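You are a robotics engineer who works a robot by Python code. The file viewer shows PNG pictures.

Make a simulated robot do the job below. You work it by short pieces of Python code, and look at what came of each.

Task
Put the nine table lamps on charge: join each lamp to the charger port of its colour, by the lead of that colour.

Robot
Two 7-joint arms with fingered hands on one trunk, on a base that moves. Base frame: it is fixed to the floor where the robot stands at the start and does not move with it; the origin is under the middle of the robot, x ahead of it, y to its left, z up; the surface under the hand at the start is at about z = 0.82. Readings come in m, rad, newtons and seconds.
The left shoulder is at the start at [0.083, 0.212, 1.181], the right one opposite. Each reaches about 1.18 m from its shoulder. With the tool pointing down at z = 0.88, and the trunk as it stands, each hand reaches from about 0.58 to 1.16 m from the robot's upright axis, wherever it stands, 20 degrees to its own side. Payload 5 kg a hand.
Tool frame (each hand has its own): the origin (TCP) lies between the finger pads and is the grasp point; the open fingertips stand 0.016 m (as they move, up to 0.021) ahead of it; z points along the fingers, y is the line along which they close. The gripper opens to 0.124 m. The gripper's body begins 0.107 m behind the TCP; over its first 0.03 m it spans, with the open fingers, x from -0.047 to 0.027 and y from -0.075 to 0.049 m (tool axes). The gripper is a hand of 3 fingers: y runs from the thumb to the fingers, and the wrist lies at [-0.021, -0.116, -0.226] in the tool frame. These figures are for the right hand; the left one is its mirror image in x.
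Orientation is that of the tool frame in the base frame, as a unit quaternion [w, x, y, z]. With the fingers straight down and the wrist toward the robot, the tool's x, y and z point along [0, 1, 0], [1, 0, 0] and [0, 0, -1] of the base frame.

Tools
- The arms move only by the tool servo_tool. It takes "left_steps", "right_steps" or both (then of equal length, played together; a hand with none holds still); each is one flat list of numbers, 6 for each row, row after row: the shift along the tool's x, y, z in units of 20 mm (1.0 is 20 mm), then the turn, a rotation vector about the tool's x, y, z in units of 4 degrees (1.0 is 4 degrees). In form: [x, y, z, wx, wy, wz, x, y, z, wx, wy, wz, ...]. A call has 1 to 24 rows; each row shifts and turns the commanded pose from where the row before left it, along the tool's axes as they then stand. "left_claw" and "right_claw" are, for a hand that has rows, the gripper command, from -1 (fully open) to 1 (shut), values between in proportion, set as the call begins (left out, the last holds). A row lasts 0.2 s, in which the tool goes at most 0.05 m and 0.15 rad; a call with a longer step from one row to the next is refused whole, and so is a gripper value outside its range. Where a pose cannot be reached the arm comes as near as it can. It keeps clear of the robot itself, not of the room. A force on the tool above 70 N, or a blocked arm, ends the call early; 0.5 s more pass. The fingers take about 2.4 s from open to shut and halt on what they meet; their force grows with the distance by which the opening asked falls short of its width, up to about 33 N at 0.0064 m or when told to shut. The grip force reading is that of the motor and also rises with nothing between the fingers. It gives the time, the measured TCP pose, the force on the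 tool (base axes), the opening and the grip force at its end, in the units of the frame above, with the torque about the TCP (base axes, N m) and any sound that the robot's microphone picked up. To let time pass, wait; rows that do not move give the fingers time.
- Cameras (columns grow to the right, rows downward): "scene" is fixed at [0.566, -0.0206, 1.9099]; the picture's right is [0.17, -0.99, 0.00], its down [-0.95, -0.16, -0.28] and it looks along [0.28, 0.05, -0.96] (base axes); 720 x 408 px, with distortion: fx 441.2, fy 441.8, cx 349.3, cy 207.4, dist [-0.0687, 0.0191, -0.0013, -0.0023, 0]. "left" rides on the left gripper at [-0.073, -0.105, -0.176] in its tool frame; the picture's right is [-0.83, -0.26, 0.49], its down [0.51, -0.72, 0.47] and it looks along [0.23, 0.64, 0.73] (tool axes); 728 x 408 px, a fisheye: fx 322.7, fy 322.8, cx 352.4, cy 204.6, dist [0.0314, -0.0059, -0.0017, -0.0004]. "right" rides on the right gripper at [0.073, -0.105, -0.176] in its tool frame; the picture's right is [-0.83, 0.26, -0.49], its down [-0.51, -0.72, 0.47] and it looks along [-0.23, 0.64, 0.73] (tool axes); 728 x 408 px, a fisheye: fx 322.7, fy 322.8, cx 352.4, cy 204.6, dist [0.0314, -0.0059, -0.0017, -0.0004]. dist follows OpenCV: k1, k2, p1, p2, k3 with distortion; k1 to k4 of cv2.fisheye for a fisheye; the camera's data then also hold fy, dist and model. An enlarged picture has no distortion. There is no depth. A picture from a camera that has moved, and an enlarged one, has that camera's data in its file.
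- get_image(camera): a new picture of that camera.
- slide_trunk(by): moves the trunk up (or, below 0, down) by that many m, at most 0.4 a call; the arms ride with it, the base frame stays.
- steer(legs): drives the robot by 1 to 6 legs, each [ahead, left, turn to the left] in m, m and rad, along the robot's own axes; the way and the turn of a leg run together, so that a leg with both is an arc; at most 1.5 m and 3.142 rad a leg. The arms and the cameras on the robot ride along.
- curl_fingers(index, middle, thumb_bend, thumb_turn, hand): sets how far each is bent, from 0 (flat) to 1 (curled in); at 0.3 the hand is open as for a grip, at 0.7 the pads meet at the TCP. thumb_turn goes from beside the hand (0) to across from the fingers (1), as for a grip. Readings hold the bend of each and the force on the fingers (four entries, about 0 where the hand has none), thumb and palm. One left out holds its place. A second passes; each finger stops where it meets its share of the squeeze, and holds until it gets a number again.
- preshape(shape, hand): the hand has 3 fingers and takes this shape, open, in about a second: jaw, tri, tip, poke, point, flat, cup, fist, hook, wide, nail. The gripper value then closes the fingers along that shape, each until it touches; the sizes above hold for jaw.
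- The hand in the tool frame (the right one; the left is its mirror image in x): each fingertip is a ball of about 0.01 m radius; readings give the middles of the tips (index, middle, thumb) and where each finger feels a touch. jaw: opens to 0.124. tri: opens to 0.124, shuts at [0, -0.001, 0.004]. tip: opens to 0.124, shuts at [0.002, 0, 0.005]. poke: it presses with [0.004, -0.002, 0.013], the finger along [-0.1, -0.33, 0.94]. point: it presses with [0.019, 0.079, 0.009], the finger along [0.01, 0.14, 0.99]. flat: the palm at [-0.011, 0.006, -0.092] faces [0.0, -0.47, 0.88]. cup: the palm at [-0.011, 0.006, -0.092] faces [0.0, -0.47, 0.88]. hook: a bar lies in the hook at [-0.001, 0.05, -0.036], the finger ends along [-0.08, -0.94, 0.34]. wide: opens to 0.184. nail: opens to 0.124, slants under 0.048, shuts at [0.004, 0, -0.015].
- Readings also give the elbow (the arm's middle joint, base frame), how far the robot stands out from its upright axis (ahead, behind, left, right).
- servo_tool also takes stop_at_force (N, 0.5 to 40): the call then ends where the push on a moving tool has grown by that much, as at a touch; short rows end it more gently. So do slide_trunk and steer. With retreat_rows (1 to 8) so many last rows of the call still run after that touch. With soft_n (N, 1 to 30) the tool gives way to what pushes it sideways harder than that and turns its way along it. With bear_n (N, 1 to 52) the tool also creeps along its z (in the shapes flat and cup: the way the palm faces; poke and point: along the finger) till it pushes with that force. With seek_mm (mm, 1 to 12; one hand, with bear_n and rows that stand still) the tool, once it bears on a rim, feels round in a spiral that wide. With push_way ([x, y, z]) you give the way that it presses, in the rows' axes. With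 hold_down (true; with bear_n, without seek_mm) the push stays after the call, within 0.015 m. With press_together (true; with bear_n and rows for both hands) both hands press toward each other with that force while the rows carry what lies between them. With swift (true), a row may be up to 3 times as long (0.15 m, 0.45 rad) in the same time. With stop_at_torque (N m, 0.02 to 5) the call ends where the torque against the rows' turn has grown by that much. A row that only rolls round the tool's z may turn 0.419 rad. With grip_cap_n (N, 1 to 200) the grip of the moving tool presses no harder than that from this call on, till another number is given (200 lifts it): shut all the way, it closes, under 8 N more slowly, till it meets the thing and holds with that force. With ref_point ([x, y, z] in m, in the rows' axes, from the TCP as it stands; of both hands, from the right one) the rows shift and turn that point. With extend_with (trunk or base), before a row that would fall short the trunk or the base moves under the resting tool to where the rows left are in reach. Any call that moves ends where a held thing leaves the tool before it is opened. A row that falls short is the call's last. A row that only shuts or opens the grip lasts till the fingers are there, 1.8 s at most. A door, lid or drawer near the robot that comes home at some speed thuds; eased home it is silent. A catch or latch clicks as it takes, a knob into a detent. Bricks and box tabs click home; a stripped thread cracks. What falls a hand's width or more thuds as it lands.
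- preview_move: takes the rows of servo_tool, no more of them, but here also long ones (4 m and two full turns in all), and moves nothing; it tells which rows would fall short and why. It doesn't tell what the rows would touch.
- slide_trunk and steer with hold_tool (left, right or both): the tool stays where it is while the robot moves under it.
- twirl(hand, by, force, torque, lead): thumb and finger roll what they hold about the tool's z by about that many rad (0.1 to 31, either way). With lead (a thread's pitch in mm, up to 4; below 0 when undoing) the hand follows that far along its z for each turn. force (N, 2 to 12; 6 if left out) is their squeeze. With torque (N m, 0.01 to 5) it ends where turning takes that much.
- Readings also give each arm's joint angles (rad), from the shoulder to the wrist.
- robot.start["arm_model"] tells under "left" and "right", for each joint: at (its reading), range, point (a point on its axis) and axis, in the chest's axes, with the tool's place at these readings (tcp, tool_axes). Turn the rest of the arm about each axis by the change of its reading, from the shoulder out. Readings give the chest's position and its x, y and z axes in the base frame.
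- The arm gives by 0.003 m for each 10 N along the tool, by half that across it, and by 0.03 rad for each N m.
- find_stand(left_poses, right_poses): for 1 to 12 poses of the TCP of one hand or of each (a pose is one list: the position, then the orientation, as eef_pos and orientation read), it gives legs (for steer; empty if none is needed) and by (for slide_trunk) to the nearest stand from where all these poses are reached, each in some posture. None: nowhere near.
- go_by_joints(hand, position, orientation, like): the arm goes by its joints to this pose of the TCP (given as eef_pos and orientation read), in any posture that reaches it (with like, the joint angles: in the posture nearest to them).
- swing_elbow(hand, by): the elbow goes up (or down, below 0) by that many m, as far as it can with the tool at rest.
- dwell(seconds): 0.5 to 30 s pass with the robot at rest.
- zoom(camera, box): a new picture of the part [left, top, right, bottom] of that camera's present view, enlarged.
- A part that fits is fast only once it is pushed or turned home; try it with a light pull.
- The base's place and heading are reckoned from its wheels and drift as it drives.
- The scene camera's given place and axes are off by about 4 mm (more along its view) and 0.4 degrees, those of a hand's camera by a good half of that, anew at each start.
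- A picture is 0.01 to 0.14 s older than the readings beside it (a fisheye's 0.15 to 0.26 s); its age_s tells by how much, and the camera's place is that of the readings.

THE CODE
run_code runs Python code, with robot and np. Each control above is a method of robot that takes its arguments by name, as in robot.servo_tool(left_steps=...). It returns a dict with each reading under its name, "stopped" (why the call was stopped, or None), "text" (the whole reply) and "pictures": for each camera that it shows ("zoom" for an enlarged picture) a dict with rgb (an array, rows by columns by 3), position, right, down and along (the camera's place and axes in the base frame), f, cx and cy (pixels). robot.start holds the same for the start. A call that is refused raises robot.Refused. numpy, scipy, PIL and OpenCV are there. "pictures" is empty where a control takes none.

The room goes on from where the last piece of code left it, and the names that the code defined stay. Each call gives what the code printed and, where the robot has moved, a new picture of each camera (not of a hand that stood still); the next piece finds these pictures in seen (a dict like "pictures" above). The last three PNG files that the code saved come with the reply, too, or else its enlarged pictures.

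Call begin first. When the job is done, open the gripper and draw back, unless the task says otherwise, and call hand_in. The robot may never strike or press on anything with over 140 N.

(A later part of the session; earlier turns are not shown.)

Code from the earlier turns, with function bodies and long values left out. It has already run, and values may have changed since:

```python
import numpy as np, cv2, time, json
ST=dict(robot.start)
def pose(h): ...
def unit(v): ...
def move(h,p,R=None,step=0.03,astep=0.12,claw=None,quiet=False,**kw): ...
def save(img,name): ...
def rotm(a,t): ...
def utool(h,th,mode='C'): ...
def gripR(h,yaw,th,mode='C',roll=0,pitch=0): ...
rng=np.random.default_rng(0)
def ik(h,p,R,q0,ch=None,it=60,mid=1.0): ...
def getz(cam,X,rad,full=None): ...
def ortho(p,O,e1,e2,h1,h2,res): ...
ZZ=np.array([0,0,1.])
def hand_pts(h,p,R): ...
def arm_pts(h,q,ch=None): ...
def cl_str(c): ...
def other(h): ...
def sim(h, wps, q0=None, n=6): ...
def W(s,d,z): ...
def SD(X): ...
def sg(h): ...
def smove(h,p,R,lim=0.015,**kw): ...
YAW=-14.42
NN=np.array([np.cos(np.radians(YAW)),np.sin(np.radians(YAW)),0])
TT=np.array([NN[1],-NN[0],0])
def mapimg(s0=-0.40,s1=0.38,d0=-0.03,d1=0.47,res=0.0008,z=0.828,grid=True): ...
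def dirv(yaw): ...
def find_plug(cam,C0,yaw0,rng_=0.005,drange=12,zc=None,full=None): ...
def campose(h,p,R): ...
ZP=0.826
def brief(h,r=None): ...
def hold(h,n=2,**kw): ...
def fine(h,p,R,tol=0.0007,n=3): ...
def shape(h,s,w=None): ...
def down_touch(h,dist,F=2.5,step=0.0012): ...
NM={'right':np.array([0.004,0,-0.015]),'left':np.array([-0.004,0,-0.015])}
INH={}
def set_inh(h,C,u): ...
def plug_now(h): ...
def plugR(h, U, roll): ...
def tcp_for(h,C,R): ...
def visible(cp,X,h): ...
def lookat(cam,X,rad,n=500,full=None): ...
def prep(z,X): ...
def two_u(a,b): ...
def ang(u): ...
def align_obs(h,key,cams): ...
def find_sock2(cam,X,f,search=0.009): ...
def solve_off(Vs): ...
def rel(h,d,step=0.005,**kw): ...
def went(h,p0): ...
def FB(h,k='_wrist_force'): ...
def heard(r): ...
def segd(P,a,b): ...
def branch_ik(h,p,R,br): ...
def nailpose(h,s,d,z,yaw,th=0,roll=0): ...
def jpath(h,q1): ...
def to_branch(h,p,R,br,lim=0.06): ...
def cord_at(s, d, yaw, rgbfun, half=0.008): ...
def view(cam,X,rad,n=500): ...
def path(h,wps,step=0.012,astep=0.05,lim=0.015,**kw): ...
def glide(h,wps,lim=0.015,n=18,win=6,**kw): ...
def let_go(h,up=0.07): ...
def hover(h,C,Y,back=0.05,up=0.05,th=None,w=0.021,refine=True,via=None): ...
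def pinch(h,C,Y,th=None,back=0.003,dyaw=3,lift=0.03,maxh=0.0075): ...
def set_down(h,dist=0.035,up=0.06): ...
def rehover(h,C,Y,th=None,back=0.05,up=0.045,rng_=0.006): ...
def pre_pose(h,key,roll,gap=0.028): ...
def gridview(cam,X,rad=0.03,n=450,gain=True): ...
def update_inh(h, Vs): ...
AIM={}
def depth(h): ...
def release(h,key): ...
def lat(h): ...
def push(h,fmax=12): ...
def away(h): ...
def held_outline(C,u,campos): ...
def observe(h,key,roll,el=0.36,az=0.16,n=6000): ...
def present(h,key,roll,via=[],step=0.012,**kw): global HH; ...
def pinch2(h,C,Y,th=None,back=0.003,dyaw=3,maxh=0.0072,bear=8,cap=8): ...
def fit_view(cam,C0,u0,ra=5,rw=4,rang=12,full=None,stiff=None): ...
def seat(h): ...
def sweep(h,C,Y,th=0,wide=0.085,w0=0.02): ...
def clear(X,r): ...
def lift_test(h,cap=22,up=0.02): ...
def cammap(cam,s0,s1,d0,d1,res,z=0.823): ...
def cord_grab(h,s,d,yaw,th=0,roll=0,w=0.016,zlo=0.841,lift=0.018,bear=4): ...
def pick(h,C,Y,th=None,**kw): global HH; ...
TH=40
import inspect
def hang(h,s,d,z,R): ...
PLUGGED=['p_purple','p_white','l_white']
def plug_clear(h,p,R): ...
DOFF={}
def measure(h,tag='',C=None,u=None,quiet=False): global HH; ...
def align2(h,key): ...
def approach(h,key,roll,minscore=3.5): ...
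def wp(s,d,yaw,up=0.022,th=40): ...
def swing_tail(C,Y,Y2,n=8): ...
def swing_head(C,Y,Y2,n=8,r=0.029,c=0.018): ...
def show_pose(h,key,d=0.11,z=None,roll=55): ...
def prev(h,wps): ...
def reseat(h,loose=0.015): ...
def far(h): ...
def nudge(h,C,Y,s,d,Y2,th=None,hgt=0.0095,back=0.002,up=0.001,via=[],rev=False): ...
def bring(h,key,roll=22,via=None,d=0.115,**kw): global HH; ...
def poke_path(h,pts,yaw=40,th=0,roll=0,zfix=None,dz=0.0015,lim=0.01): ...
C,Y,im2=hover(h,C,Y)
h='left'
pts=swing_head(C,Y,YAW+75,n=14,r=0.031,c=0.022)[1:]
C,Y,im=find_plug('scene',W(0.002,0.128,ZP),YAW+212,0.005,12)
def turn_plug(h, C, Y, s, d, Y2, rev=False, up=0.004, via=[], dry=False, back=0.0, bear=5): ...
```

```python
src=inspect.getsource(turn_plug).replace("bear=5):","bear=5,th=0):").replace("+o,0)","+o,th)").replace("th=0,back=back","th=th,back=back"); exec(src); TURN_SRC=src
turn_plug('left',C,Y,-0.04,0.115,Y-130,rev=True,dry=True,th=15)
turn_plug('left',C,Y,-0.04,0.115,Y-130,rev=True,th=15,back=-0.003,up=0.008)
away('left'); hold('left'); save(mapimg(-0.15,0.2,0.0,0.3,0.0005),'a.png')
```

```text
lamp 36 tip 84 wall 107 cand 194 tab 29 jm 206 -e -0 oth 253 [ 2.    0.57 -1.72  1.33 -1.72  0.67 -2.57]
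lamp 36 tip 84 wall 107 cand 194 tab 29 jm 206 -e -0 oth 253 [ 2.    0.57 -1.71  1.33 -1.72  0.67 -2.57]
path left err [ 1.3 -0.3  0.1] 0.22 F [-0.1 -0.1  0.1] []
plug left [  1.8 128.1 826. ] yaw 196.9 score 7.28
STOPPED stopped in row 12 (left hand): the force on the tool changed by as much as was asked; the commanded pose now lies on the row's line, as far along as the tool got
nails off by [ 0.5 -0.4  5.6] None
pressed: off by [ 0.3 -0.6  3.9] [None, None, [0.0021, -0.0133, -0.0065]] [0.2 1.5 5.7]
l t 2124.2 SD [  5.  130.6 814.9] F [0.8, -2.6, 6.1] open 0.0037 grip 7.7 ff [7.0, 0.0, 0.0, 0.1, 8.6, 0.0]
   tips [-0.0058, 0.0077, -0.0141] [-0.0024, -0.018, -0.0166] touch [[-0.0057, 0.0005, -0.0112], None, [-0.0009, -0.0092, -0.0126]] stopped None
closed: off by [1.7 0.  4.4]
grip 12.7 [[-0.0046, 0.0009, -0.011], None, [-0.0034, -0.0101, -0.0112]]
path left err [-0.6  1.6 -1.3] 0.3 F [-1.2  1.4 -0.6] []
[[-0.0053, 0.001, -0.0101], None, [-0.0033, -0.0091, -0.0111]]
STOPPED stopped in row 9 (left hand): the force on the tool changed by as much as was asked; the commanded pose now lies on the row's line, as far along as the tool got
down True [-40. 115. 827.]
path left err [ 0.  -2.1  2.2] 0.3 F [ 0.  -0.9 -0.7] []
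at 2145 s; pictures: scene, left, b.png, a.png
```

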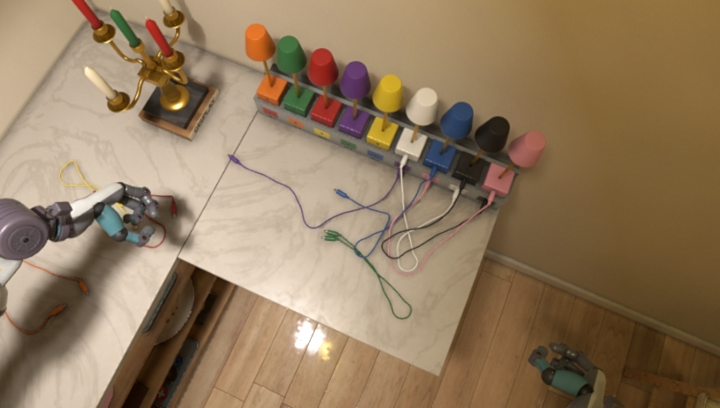

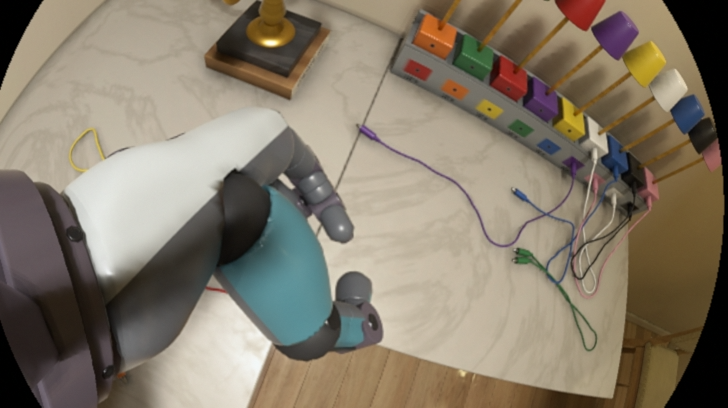

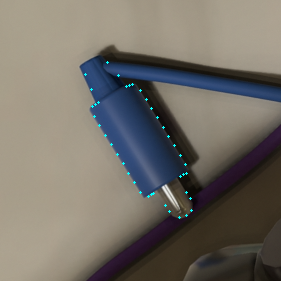

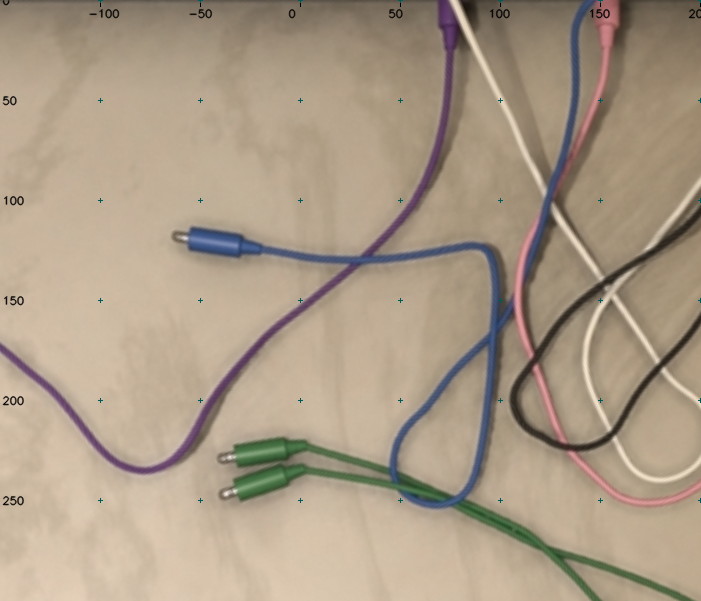

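```python
h='right'; C,Y,im=find_plug('scene',W(-0.042,0.121,ZP),YAW+83,0.005,12)
C,Y,im2=hover(h,C,Y); save(np.hstack([im,im2]),'a.png')
pick(h,C,Y)
```

```text
plug scene [-41.9 120.7 826. ] yaw 66.8 score 7.74
path right err [-0.   0.3  0.7] 0.37 F [1.  0.2 0. ] []
at the plug: lamp 67 tip 89 wall 152 cand 369 tab 10 jm 233 -e -0 oth 329 [1.911, 0.611, -1.625, 1.674, -2.578, 0.862, -1.037]
plug right [-40.8 122.2 826. ] yaw 66.5 score 7.84
STOPPED stopped in row 12 (right hand): the force on the tool changed by as much as was asked; the commanded pose now lies on the row's line, as far along as the tool got
nails off by [-1.3 -0.3  5.5] None
pressed: off by [-1.2 -0.6  5. ] [[-0.0029, 0.024, -0.0064], None, [-0.0033, -0.0229, -0.0061]] [-0.6 -1.   9.7]
r t 2161.5 SD [-46.8 122.7 815. ] F [-2.8, 0.2, 7.1] open 0.0064 grip 7.8 ff [6.2, 0.0, 0.0, 0.1, 13.6, 0.0]
   tips [0.0066, 0.0102, -0.0149] [0.0038, -0.0161, -0.0164] touch [[0.0044, 0.0048, -0.0125], None, [0.0014, -0.0138, -0.0095]] stopped None
closed: off by [-2.5 -1.3  3. ]
grip 7.4 [[0.0034, 0.0044, -0.0129], None, [0.0046, -0.0078, -0.0132]]
own view 5.7 [-3.4  0.9  0.4] squeeze 7.6
at 2165 s; pictures: scene, right, a.png, p.png
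```

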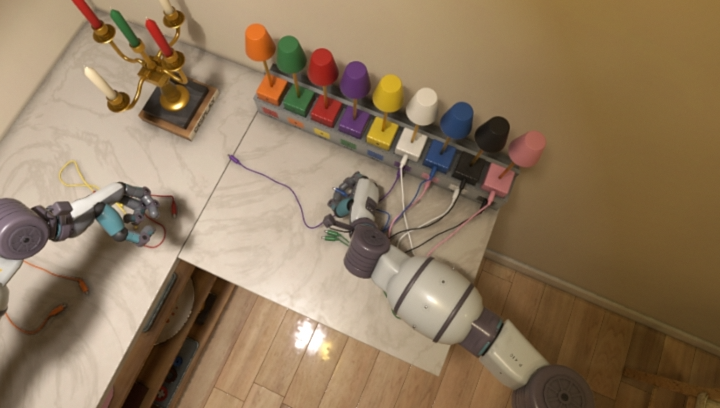

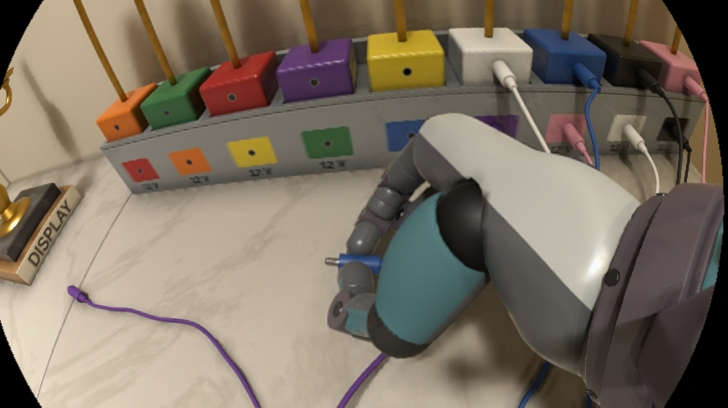

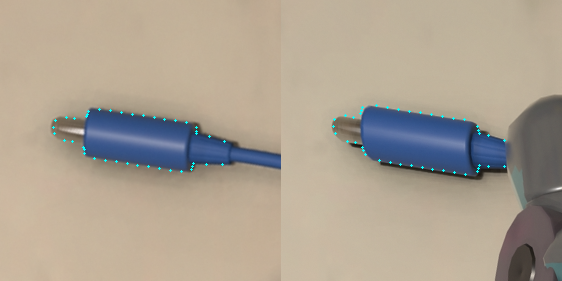

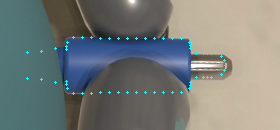

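```python
key='p_blue'; INH[h]=(INH[h][0]-INH[h][1]*0.002,INH[h][1]); bring(h,key,18)
```

```text
lamp 15 tip -5 wall 80 cand 292 tab 33 jm 278 -e -0 oth 237 [ 2.07  0.02 -1.88  0.83 -2.02  1.51 -0.02]
path right err [-1.2 -1.3  1. ] 0.24 F [ 0.1 -0.6 -0.3] []
[[0.0037, 0.0042, -0.0126], None, [0.0042, -0.0078, -0.0143]]
final pose lamp 15 tip -5 wall 80 cand 276 tab 36 jm 0.38 e 0.0000
obs cost 0.33 cam [-0.2951  0.1726  1.0567] tcp [-0.1314  0.2297  0.9236] lamp 152 tip 210 wall 237 cand 81 tab 51 jm 663 -e -0 oth 143
path left err [-3.   1.1 -0.5] 0.24 F [-0.9  0.5  0.1] []
 [6.1, 6.4] in hand [  0.5  -2.6 -11.2] [ 0.831 -0.161  0.532] tilt 32.6 yaw -2.3 pitch +6.4
  side view offset [-0.4  3.4  0.6]
 [6.5, 6.4] in hand [  0.5  -2.6 -11.2] [ 0.83  -0.165  0.533] tilt 32.7 yaw -2.1 pitch +6.5
  side view offset [-0.4  3.5  0.6]
8 {'p_purple': 26, 'l_white': 16} lamp 8 tip -6 wall 79 cand 251 tab 42 jm 228 -e -0 oth 35
18 {'p_purple': 16, 'l_white': 17} lamp 8 tip -6 wall 79 cand 284 tab 35 jm 371 -e -0 oth 64
26 {'p_purple': 8, 'l_white': 21} lamp 8 tip -6 wall 79 cand 313 tab 30 jm 429 -e -0 oth 82
at 2176 s; pictures: scene, right, left, b.png
```

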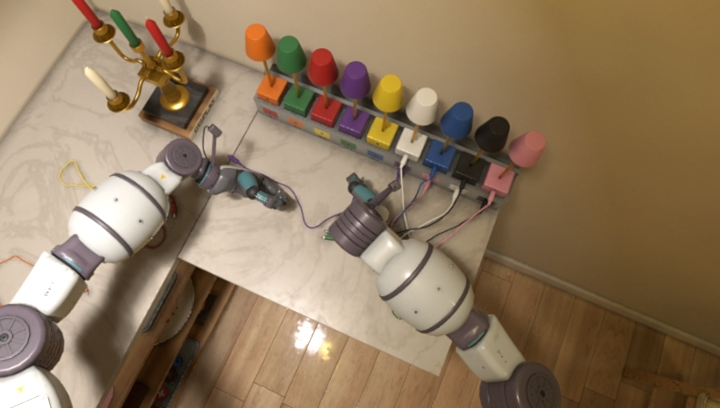

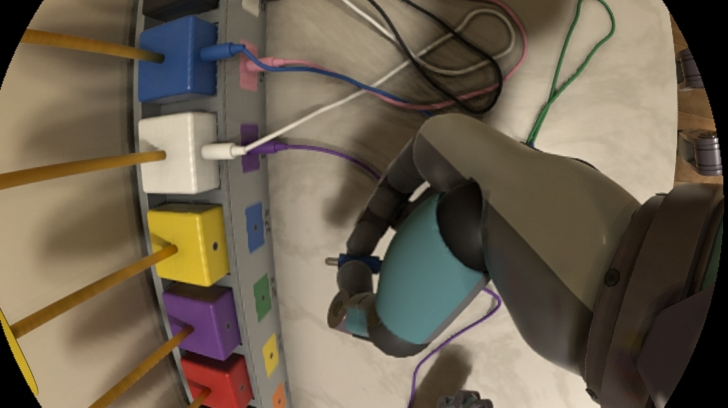

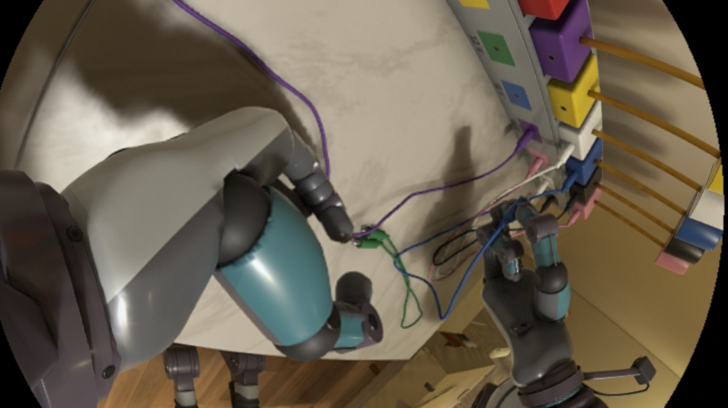

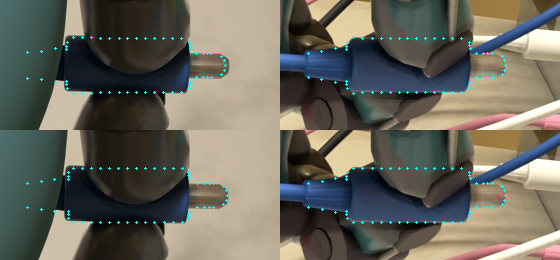

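```python
path(h,[pre_pose(h,key,18,0.045)],step=0.008,astep=0.05,lim=0.008); approach(h,key,18)
```

```text
path right err [ 1.1  1.1 -0.5] 0.6 F [-1.3  0.3  0.5] []
lamp 8 tip -6 wall 79 cand 284 tab 35 jm 338 -e -0 oth 68 {'p_purple': 16, 'l_white': 17}
  right score 5.43 x [-0.2  0.3  0.5] sock 0.87 [ 0.   0.  -2.6] wn [0.97 0.23] e -2.2
  left score 6.21 x [0.3 1.6 0.2] sock 0.95 [ 0.8 -0.  -0.7] wn [0.55 0.83] e -2.2
 off [-1.9 -0.  -1.3] gaps [20.7 18.9] lsq [-1.5 20.  -1.9]
 left over [ 0.2 -0.   1.2] gap 1.0
at 2188 s; pictures: scene, right, b.png, c.png
```

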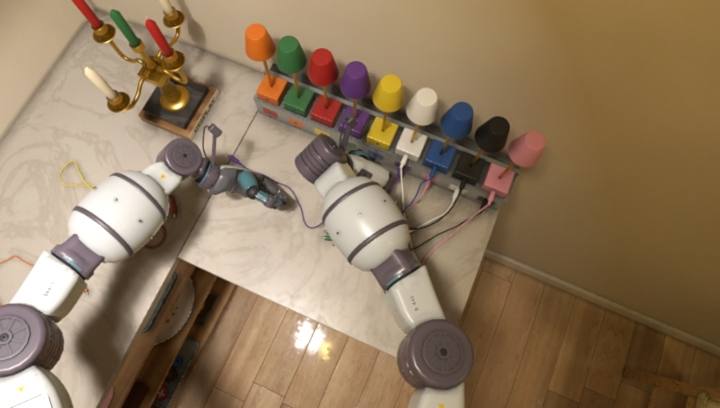

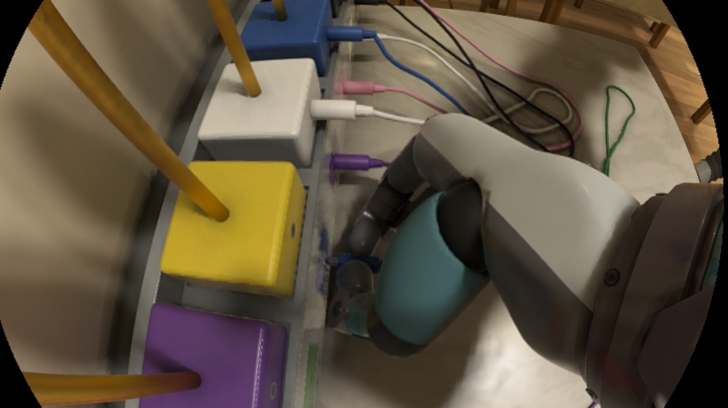

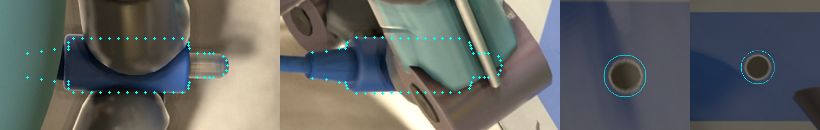

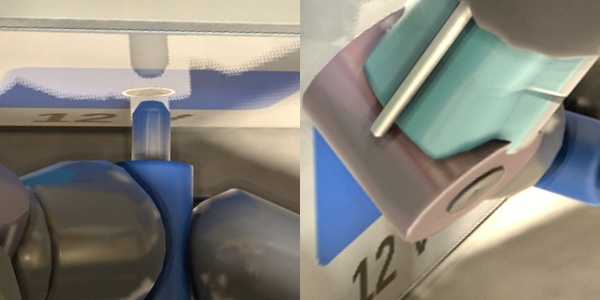

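```python
AIM[h]=AIM[h]-ZZ*0.0008
ok=push(h); print(ok)
if ok: seat(h)
```

```text
1.0:(-0,0,0) 3.3:(0,-1,0) 4.8:(-0,-1,-1) 5.3:(0,-1,1) 6.6:(-0,-3,2) 7.0:(1,-9,1) 7.5:(-0,-11,0) 7.4:(0,-11,-1) 7.6:(-0,-14,-1) 7.8:(-0,-14,0) 7.7:(1,-14,1) 10.9:(-0,-10,0) 10.4:(0,-11,0) 10.9:(0,-13,0) 10.7:(-0,-13,0) [] against aim [0.1 0.  0.1]
False
at 2211 s; pictures: scene, right, d.png
```

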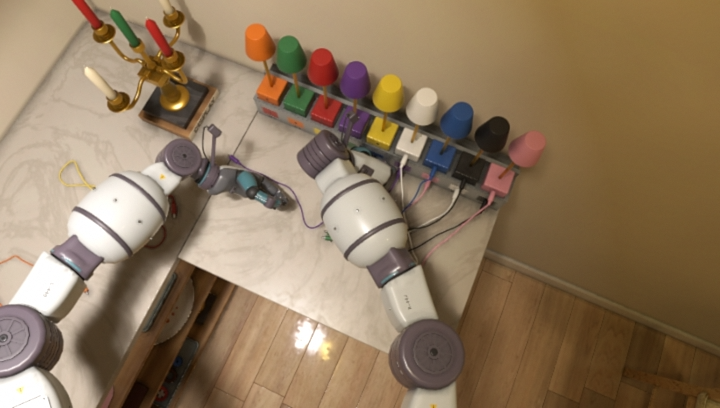

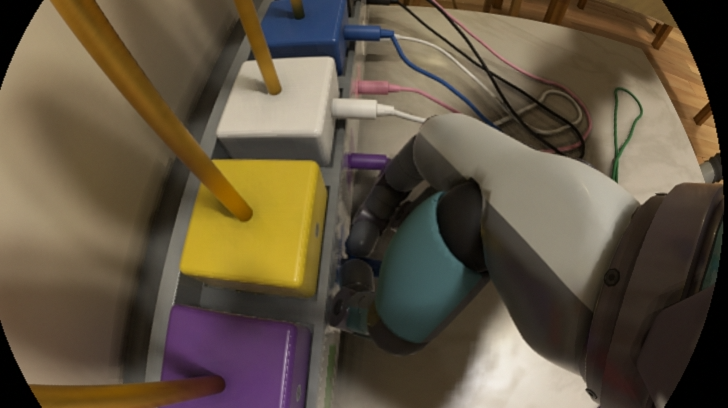

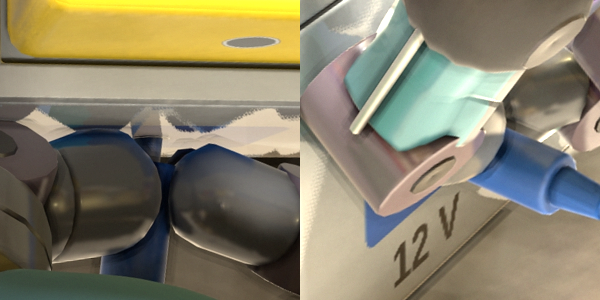

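```python
r=hold(h,2); brief(h,r)
r=rel(h,-NN*0.006,step=0.001); r=hold(h,2); brief(h,r)
C,u=plug_now(h); i0=np.hstack([gridview(c,C+u*0.008,0.03,300) for c in (h,other(h))])
r=rel(h,-NN*0.02,step=0.002); r=hold(h,2); brief(h,r)
C,u=plug_now(h); save(np.vstack([i0,np.hstack([gridview(c,C+u*0.008,0.04,300) for c in (h,other(h))])]),'a.png')
```

```text
r t 2211.8 SD [ -1.1   6.5 846.5] F [-11.0, 1.9, 1.1] open 0.0027 grip 21.8 ff [21.3, 0.0, 0.0, 0.0, 31.8, 0.0]
   tips [0.0059, 0.0097, -0.0137] [0.0034, -0.0132, -0.0159] touch [[0.0053, 0.0041, -0.0077], None, [0.0072, -0.01, -0.0075]] stopped None
r t 2213.7 SD [ -0.6   8.9 845.3] F [1.9, 2.3, 2.9] open 0.0023 grip 21.5 ff [18.3, 0.0, 0.0, 0.0, 24.8, 0.1]
   tips [0.0059, 0.0097, -0.0137] [0.0066, -0.0148, -0.0159] touch [[0.0059, 0.0026, -0.0064], None, [0.007, -0.0087, -0.0087]] stopped None
r t 2216.8 SD [ -0.9  29.7 846.2] F [-0.3, -0.1, -0.6] open 0.0023 grip 9.6 ff [7.9, 0.0, 0.0, 0.0, 7.6, 0.0]
   tips [0.006, 0.0095, -0.0139] [0.0066, -0.0148, -0.0159] touch [[0.0015, 0.0027, -0.0081], None, [0.004, -0.0081, -0.0084]] stopped None
at 2217 s; pictures: scene, right, a.png
```

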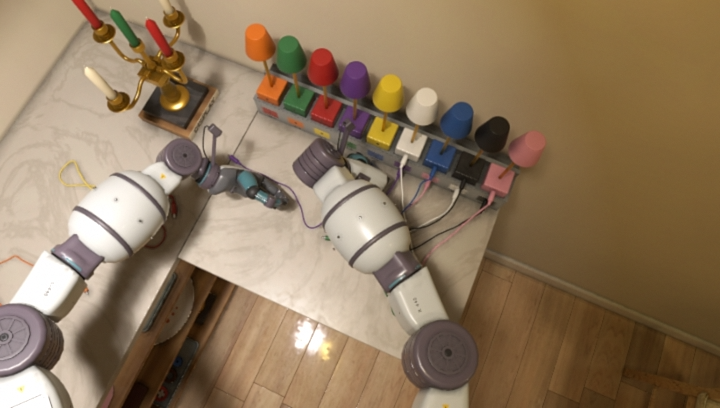

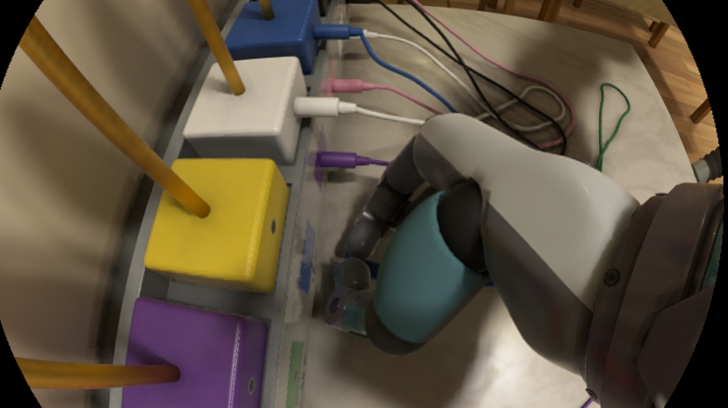

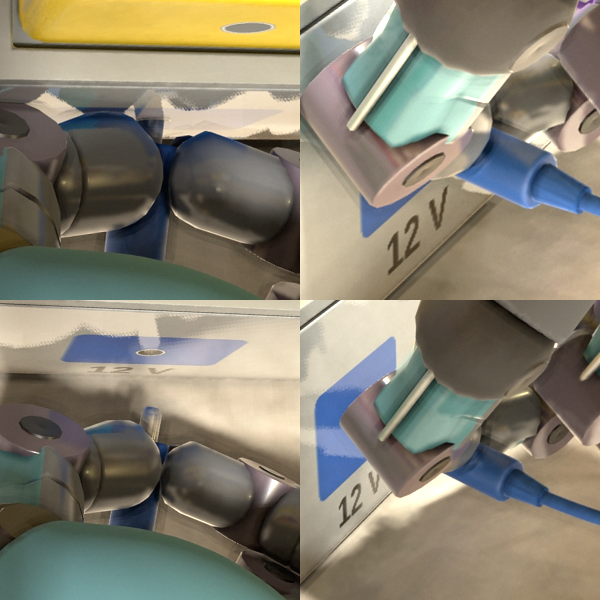

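```python
away('left')
Y=YAW+70; R=gripR(h,Y-3,40); G=W(-0.055,0.12,ZP); p,R0=pose(h)
path(h,[(p-NN*0.06+ZZ*0.02,R0),(G+ZZ*0.06-R@NM[h],R),(G+ZZ*0.025-R@NM[h],R)],step=0.01,astep=0.07,lim=0.005)
set_down(h,dist=0.028,up=0.04)
C,Y,im=rehover(h,G-dirv(Y)*0.006,Y,rng_=0.009); save(np.hstack([im,cv2.resize(gridview(h,C,0.08,400),(im.shape[0],)*2)]),'a.png')
```

```text
path left err [ 2.3 -0.3 -0.3] 0.25 F [ 0.1 -0.4 -1. ] []
path right err [-0.1 -0.3 -1.4] 0.18 F [ 0.3 -0.4 -0.3] []
STOPPED stopped in row 10 (right hand): the force on the tool changed by as much as was asked; the commanded pose now lies on the row's line, as far along as the tool got
down True [-56. 122. 831.]
plug right [-54.4 121.4 826. ] yaw 73.2 score 7.99
at 2236 s; pictures: scene, right, left, a.png
```

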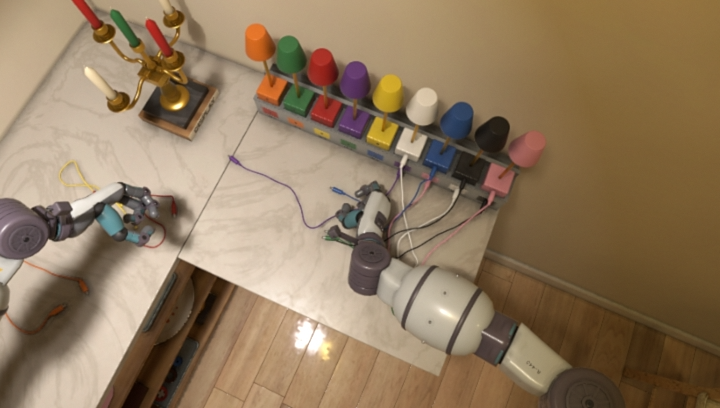

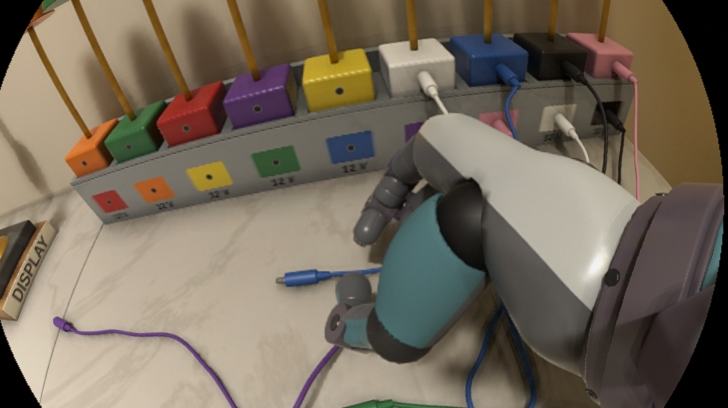

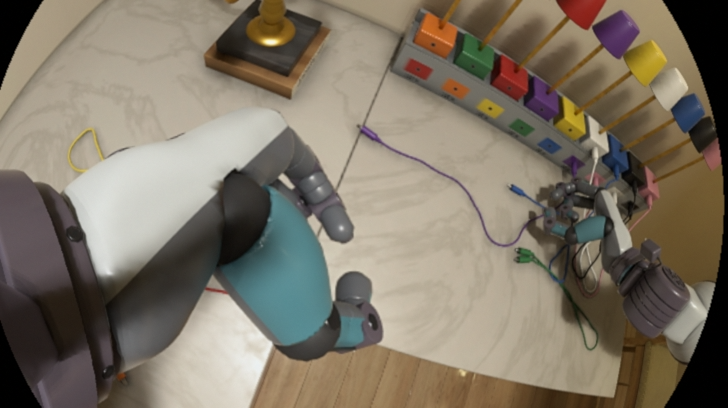

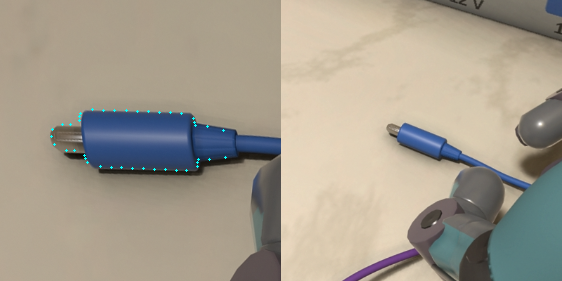

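```python
pick(h,C,Y,back=0.005)
```

```text
STOPPED stopped in row 12 (right hand): the force on the tool changed by as much as was asked; the commanded pose now lies on the row's line, as far along as the tool got
nails off by [-2.9 -0.   4.5] [None, None, [-0.003, -0.0252, -0.0053]]
pressed: off by [-2.9 -0.1  4.2] [[-0.0024, 0.0248, -0.0065], None, [-0.0037, -0.0247, -0.0064]] [ 1.  -0.9  7.5]
r t 2246.9 SD [-58.7 122.5 815. ] F [-1.6, -0.3, 7.5] open 0.0064 grip 7.8 ff [6.2, 0.0, 0.0, 0.0, 12.8, 0.0]
   tips [0.0057, 0.0101, -0.0156] [0.0057, -0.017, -0.0172] touch [[0.0036, 0.0034, -0.0132], None, [0.0028, -0.0142, -0.0087]] stopped None
closed: off by [-2.8 -1.4  3.1]
grip 8.3 [[0.004, 0.0034, -0.0124], None, [0.0048, -0.0088, -0.012]]
own view 5.66 [-2.5 -0.5  0.3] squeeze 8.2
at 2251 s; pictures: scene, right, p.png
```

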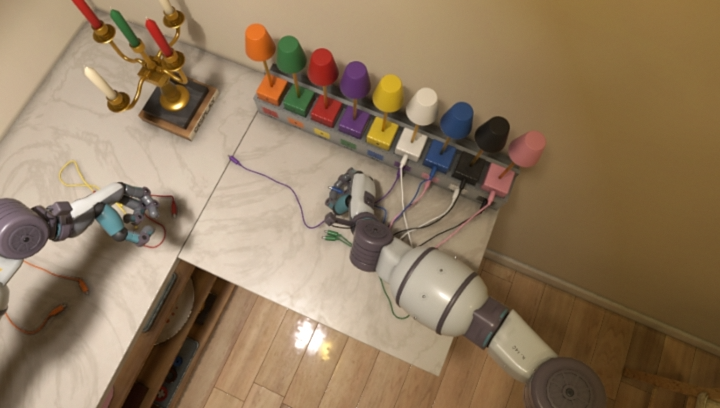

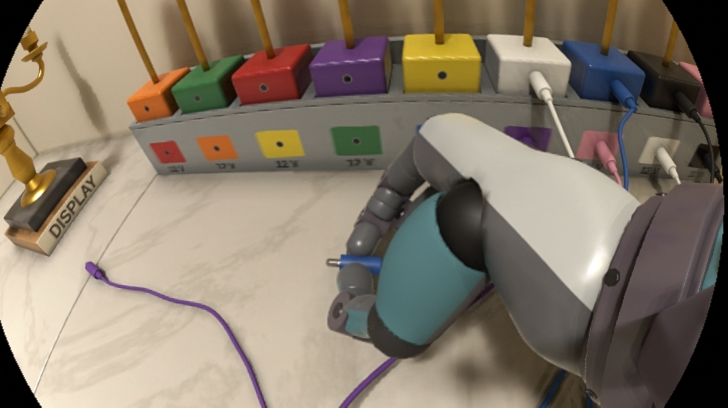

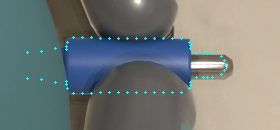

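```python
def pinch2(h,C,Y,th=None,back=0.003,dyaw=3,maxh=0.0072,bear=8,cap=8):
    th=TH if th is None else th
    R=gripR(h,Y-dyaw*sg(h),th); G=C-dirv(Y)*back; DN=list(utool(h,th)[1]); u=dirv(Y); v=np.cross(ZZ,u)
    def off(): p,R_=pose(h); d=p+R_@NM[h]-G; return np.array([d@u,d@v,d[2]])
    move(h,G+ZZ*0.035-R@NM[h],R,quiet=True); fine(h,G+ZZ*0.016-R@NM[h],R,tol=0.001)
    for i in range(3):
        r=down_touch(h,0.016 if i==0 else 0.007); o=off(); print('nails off (along, across, up)',(o*1000).round(1),r.get(h+'_touch'))
        if (abs(o[0])<0.0012 and abs(o[1])<0.002) or i==2: break
        rel(h,ZZ*0.004,step=0.002); rel(h,-u*o[0]-v*o[1],step=0.0015); hold(h,2)
    r=hold(h,6,bear_n=bear,push_way=DN); o=off(); print('pressed',(o*1000).round(1),r.get(h+'_touch'),FB(h))
    if o[2]>maxh:
        rel(h,ZZ*0.02); raise RuntimeError('nails too high')
    r=hold(h,8,claw=1,grip_cap_n=cap,bear_n=bear,push_way=DN); brief(h,r)
    print('closed',(off()*1000).round(1)); set_inh(h,C,dirv(Y))
set_down(h,dist=0.035,up=0.04)
C,Y,im=rehover(h,C,Y,rng_=0.006); save(im,'a.png')
pick(h,C,Y,back=0.005)
```

```text
STOPPED stopped in row 14 (right hand): the force on the tool changed by as much as was asked; the commanded pose now lies on the row's line, as far along as the tool got
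down True [-55. 125. 825.]
plug right [-54.4 122.  826. ] yaw 76.2 score 7.81
STOPPED stopped in row 13 (right hand): the force on the tool changed by as much as was asked; the commanded pose now lies on the row's line, as far along as the tool got
nails off (along, across, up) [-0.7 -0.5  5.2] None
pressed [-0.5 -0.7  5.2] [[-0.0017, 0.0225, -0.0071], None, [-0.0025, -0.0246, -0.0059]] [0.7 0.1 6.9]
r t 2272.3 SD [-56.9 121.8 815.7] F [0.1, -0.8, 8.1] open 0.0045 grip 8.1 ff [8.8, 0.1, 0.1, 0.1, 13.2, 0.2]
   tips [0.0059, 0.0089, -0.0141] [0.0038, -0.0167, -0.0167] touch [[0.0028, 0.0041, -0.0117], None, [0.0019, -0.0139, -0.0105]] stopped None
closed [0.9 0.  3.8]
grip 8.4 [[0.0042, 0.0029, -0.0127], None, [0.0037, -0.0094, -0.0116]]
own view 5.87 [0.6 0.5 0.4] squeeze 8.4
at 2276 s; pictures: scene, right, a.png, p.png
```

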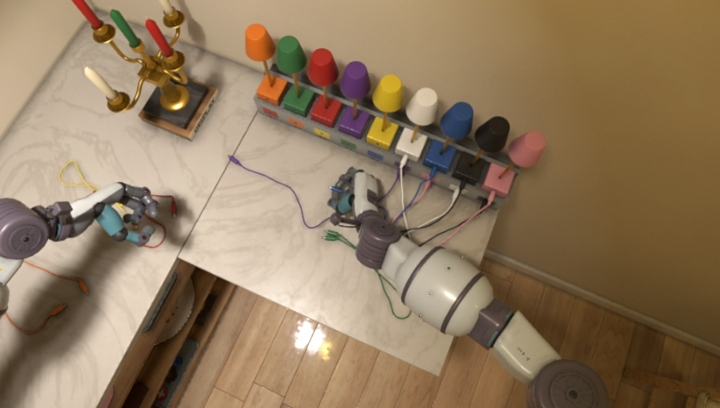

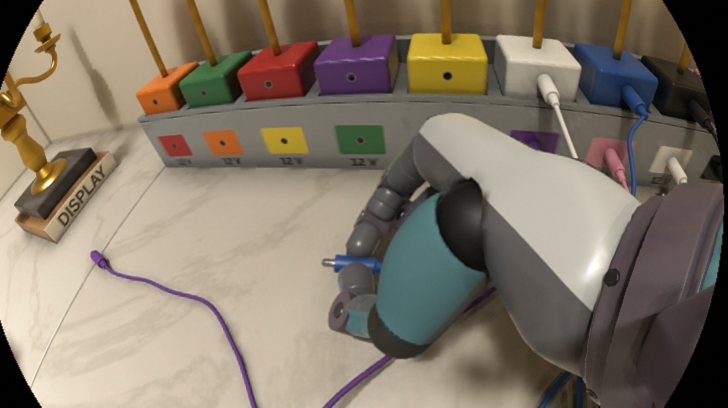

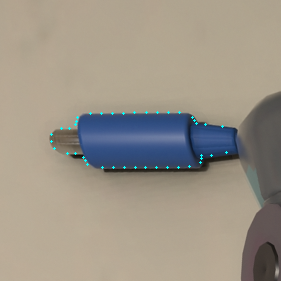

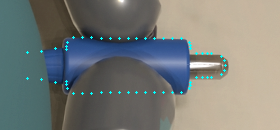

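```python
def obs_search(h,target,vdes,n=4000,lim=0.03,dist=0.3,extra=None):
    vdes=unit(vdes); q0=np.array(ST[h+'_joint angles']); Xo,ro=arm_pts(other(h),ST[other(h)+'_joint angles'])
    if extra is not None: Xo=np.vstack([Xo,extra[0]]); ro=np.r_[ro,extra[1]]
    s0=SD(target)[0]; lo=np.array([-10,20,-20,0.05,0.04,0.895]); hi=np.array([115,100,70,0.36,0.3,1.05])
    def cheap(x):
        R=gripR(h,YAW+sg(h)*x[0],x[1],'C',sg(h)*x[2]); p=W(s0+sg(h)*x[3],x[4],x[5]); cp=campose(h,p,R)
        v=cp['position']-target; v_=unit(v); cost=np.arccos(v_@vdes)+1.0*max(0,-(v_-vdes)@NN)+1.5*max(0,np.linalg.norm(v)-dist)
        if not(visible(cp,target,h) and visible(cp,target+NN*0.065,h) and visible(cp,target-NN*0.07+ZZ*0.03,h)): return None
        if min(clear(*hand_pts(h,p,R)).values())<lim: return None
        return cost,p,R,x
    def ok(c,full=False):
        _,p,R,_=c; q,e,mg,pts=ik(h,p,R,q0,it=30)
        if e>0.002 or mg<0.25: return False
        X,r=arm_pts(h,q); oth=(np.linalg.norm(X[:,None]-Xo[None],axis=2)-r[:,None]-ro[None]).min()
        if min(clear(X,r).values())<lim or oth<0.035: return False
        if full:
            w,_=sim(h,[(p,R)]); return min(w['lamp'],w['cand'],w['wall'],w['tab'],w['oth'])>0.025 and w['-e']>-0.004
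        return True
    c=sorted([a for a in (cheap(rng.uniform(lo,hi)) for i in range(n)) if a],key=lambda t:t[0]); good=[]
    for a in c[:200]:
        if ok(a): good.append(a)
        if len(good)>=3: break
    for a in list(good):
        for i in range(250):
            b=cheap(np.clip(a[3]+rng.normal(size=6)*(hi-lo)*0.05,lo,hi))
            if b and b[0]<a[0] and ok(b): a=b; good.append(a)
    for a in sorted(good,key=lambda t:t[0]):
        if ok(a,True): print('obs cost %.2f cam'%a[0],SD(campose(h,a[1],a[2])['position']),'tcp',SD(a[1]),cl_str(sim(h,[a[1:3]])[0])); return a[1],a[2]
    print('no pose',len(c))
bring(h,key,22)
```

```text
lamp 17 tip -3 wall 82 cand 305 tab 30 jm 400 -e -0 oth 250 [ 2.08  0.07 -1.86  0.89 -2.01  1.48  0.03]
path right err [ 0.1  1.7 -0.2] 0.49 F [ 0.7 -0.1 -0.1] []
[[0.003, 0.0013, -0.0098], None, [0.0036, -0.0092, -0.0099]]
final pose lamp 17 tip -3 wall 82 cand 289 tab 34 jm 0.42 e 0.0000
obs cost 0.25 cam [-0.3014  0.1118  1.0518] tcp [-0.139   0.1632  0.9149] lamp 92 tip 143 wall 177 cand 45 tab 44 jm 624 -e -0 oth 115
path left err [2.5 0.2 0.2] 0.29 F [-0.2 -0.3  0.1] []
 [6.1, 6.4] in hand [ 0.8 -4.3 -8.9] [ 0.846 -0.186  0.499] tilt 30.5 yaw -3.3 pitch +8.7
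  side view offset [0.3 4.5 0.7]
 [6.6, 6.4] in hand [ 1.2 -4.6 -8.5] [ 0.864 -0.149  0.481] tilt 29.1 yaw -5.7 pitch +7.8
  side view offset [0.3 3.8 0.6]
12 {'p_purple': 22, 'l_white': 12} lamp 2 tip -3 wall 82 cand 270 tab 43 jm 305 -e -0 oth 42
22 {'p_purple': 11, 'l_white': 15} lamp 9 tip -3 wall 82 cand 306 tab 36 jm 430 -e -0 oth 67
30 {'p_purple': 3, 'l_white': 13} lamp 1 tip -3 wall 82 cand 336 tab 30 jm 506 -e -0 oth 87
at 2289 s; pictures: scene, right, left, b.png
```

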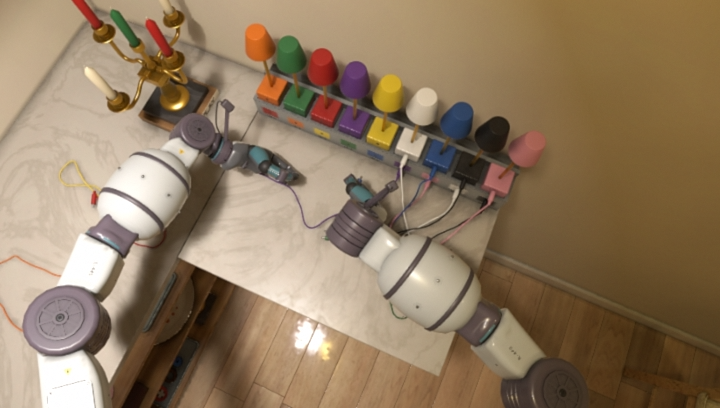

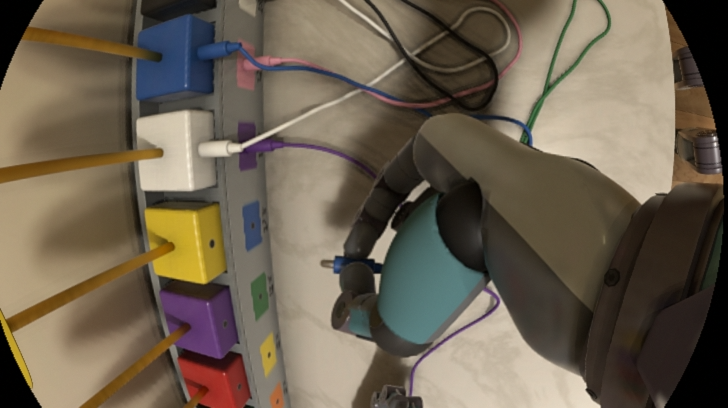

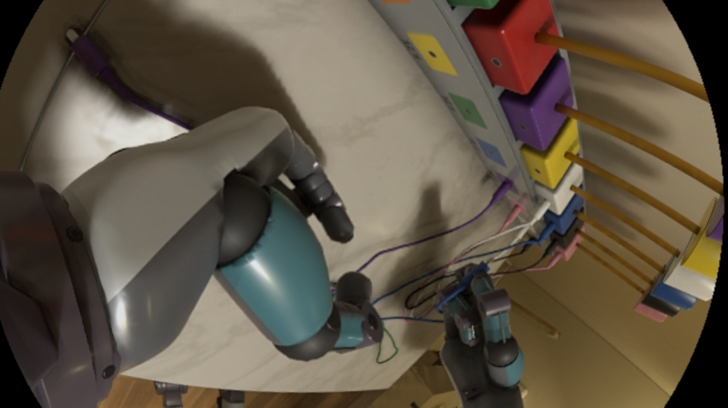

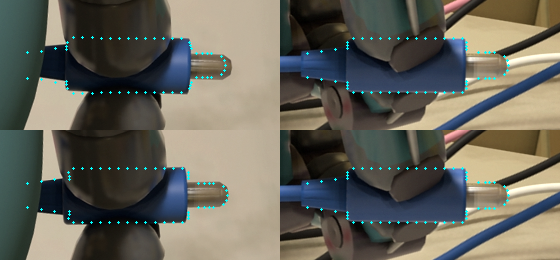

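```python
INH[h]=(np.array([0.001,-0.0044,-0.0087]),unit(np.array([0.855,-0.168,0.49])))
path(h,[pre_pose(h,key,22,0.045),pre_pose(h,key,22,0.025)],step=0.008,astep=0.05,lim=0.008); hold(h,3)
def axis_view(cam,X,rad=0.03,n=480):
    # picture turned so that the socket's axis runs level, with level guide lines
    z=getz(cam,X,rad*1.35); v=unit(X-z['position']); e1=unit(NN-v*(NN@v)); e2=np.cross(v,e1)
    if e2[2]>0.3: e2=-e2
    im=ortho(z,X,e1,e2,rad,rad*0.55,2*rad/(n-1)).astype(float)[:int(n*0.55),:n]; im=np.clip(255*(im/np.percentile(im,97))**0.7,0,255).astype(np.uint8)
    for y in range(4,im.shape[0],16): im[y,::6]=(255,255,0)
    return im
C,u=plug_now(h); save(np.hstack([axis_view(c,C) for c in (h,other(h))]),'a.png')
for c in (h,other(h)): a=fit_view(c,C+(DOFF[h] if c!=h else 0),u,stiff=False); print(c,a['score'],a['x'].round(1),'turn %.1f'%np.degrees(np.arcsin(a['w']@NN)))
```

```text
path right err [-0.1 -0.6  1. ] 0.15 F [-1.5 -0.8  0.6] []
right 5.987472261283758 [ 2.3 -0.1  0.1] turn -0.7
left 5.848272083254991 [1.2 1.6 0. ] turn -0.2
at 2293 s; pictures: scene, right, a.png
```

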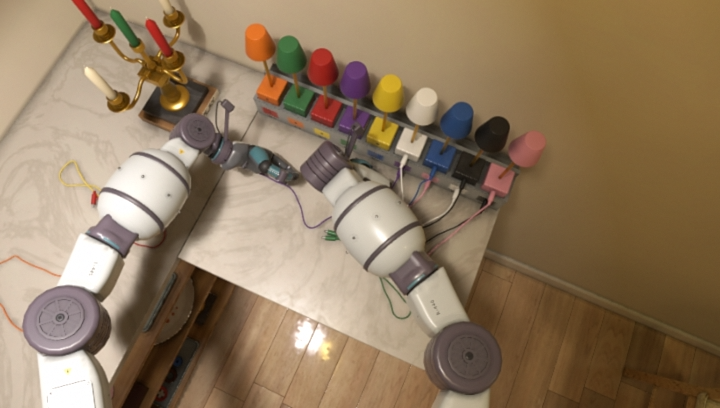

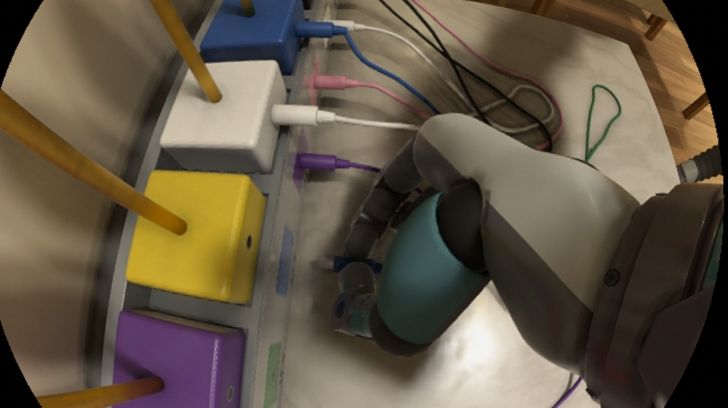

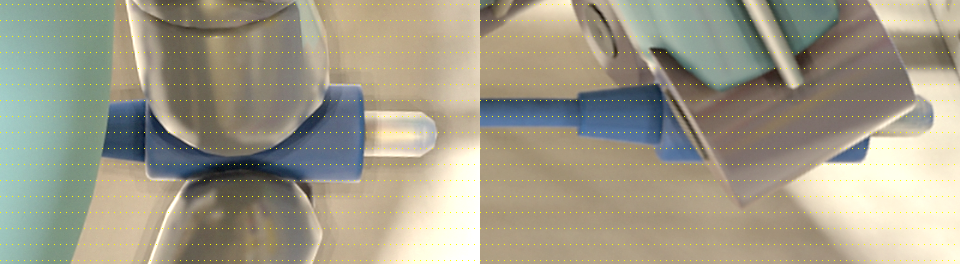

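```python
approach(h,key,22)
C,u=plug_now(h); save(np.hstack([axis_view(c,C+u*0.018,0.02) for c in (h,other(h))]),'a.png')
```

```text
lamp 8 tip -4 wall 81 cand 303 tab 36 jm 407 -e -0 oth 69 {'p_purple': 12, 'l_white': 15}
  right score 6.01 x [ 0.5 -3.1  0.1] sock 0.95 [-3.1 -0.  -1.2] wn [0.99 0.14] e -1.0
  left score 6.32 x [ 0.1  0.8 -0.1] sock 0.93 [ 0.4 -0.  -0.8] wn [0.54 0.84] e -2.5
 off [-0.7  0.  -2.5] gaps [18.6 17.9] lsq [-0.5 18.3 -2.7]
 left over [-0.  -0.  -0.4] gap 3.8
at 2299 s; pictures: scene, right, b.png, c.png, a.png
```

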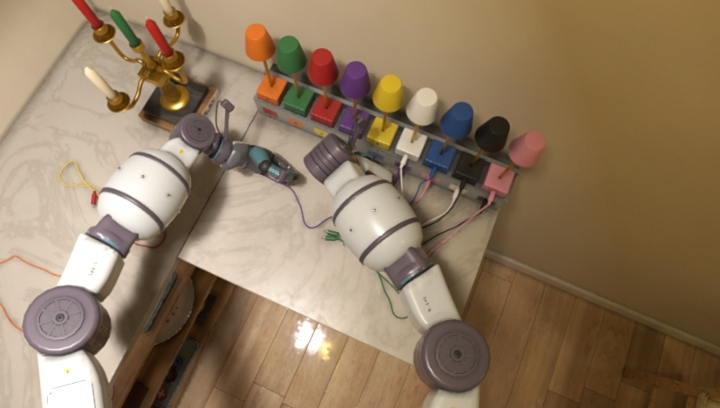

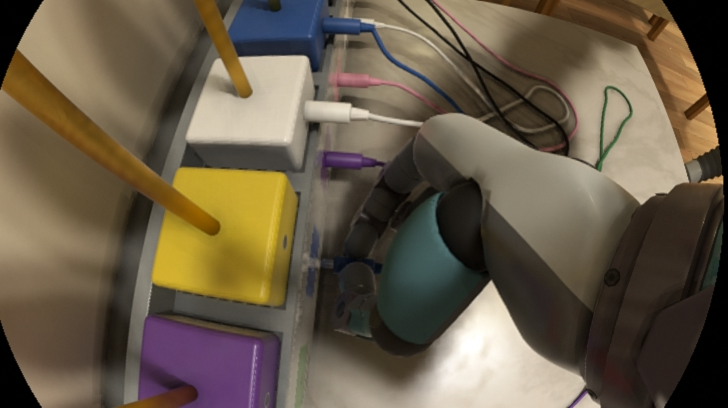

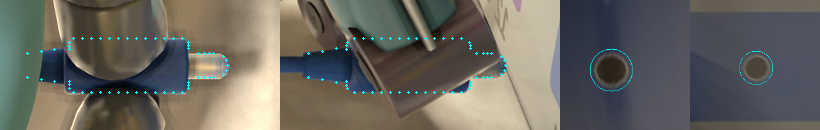

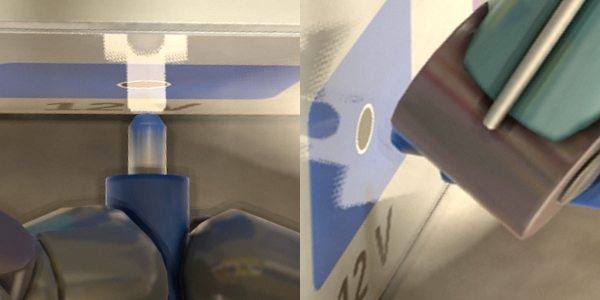

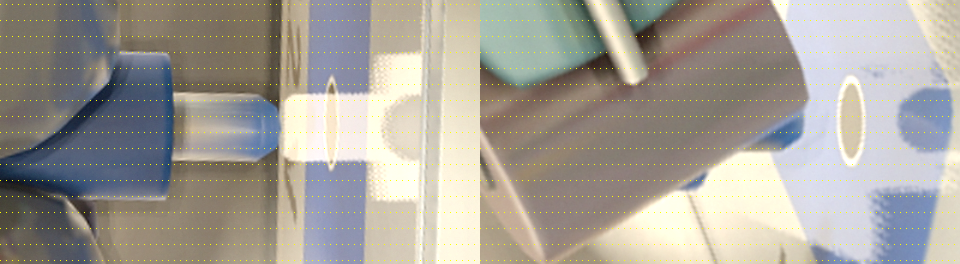

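```python
AIM[h]=pose(h)[0]-TT*0.0003
ok=push(h); print(ok)
if ok: seat(h); release(h,key); PLUGGED.append(key)
```

```text
-2.4:(0,0,0) -2.0:(-0,-0,0) 0.3:(-0,-2,-0) 2.0:(-1,-2,0) 3.8:(-2,-3,1) 6.4:(-0,-7,-1) 6.4:(-0,-8,1) 7.7:(-1,-6,-0) 9.5:(2,-6,1) 10.1:(1,-8,-0) ['heard: snap'] against aim [-1.4  0.   0.8]
True
seated: +0.2 mm [  0.2 -11.1  -0.9]
released []
at 2325 s; pictures: scene, right, d.png
```

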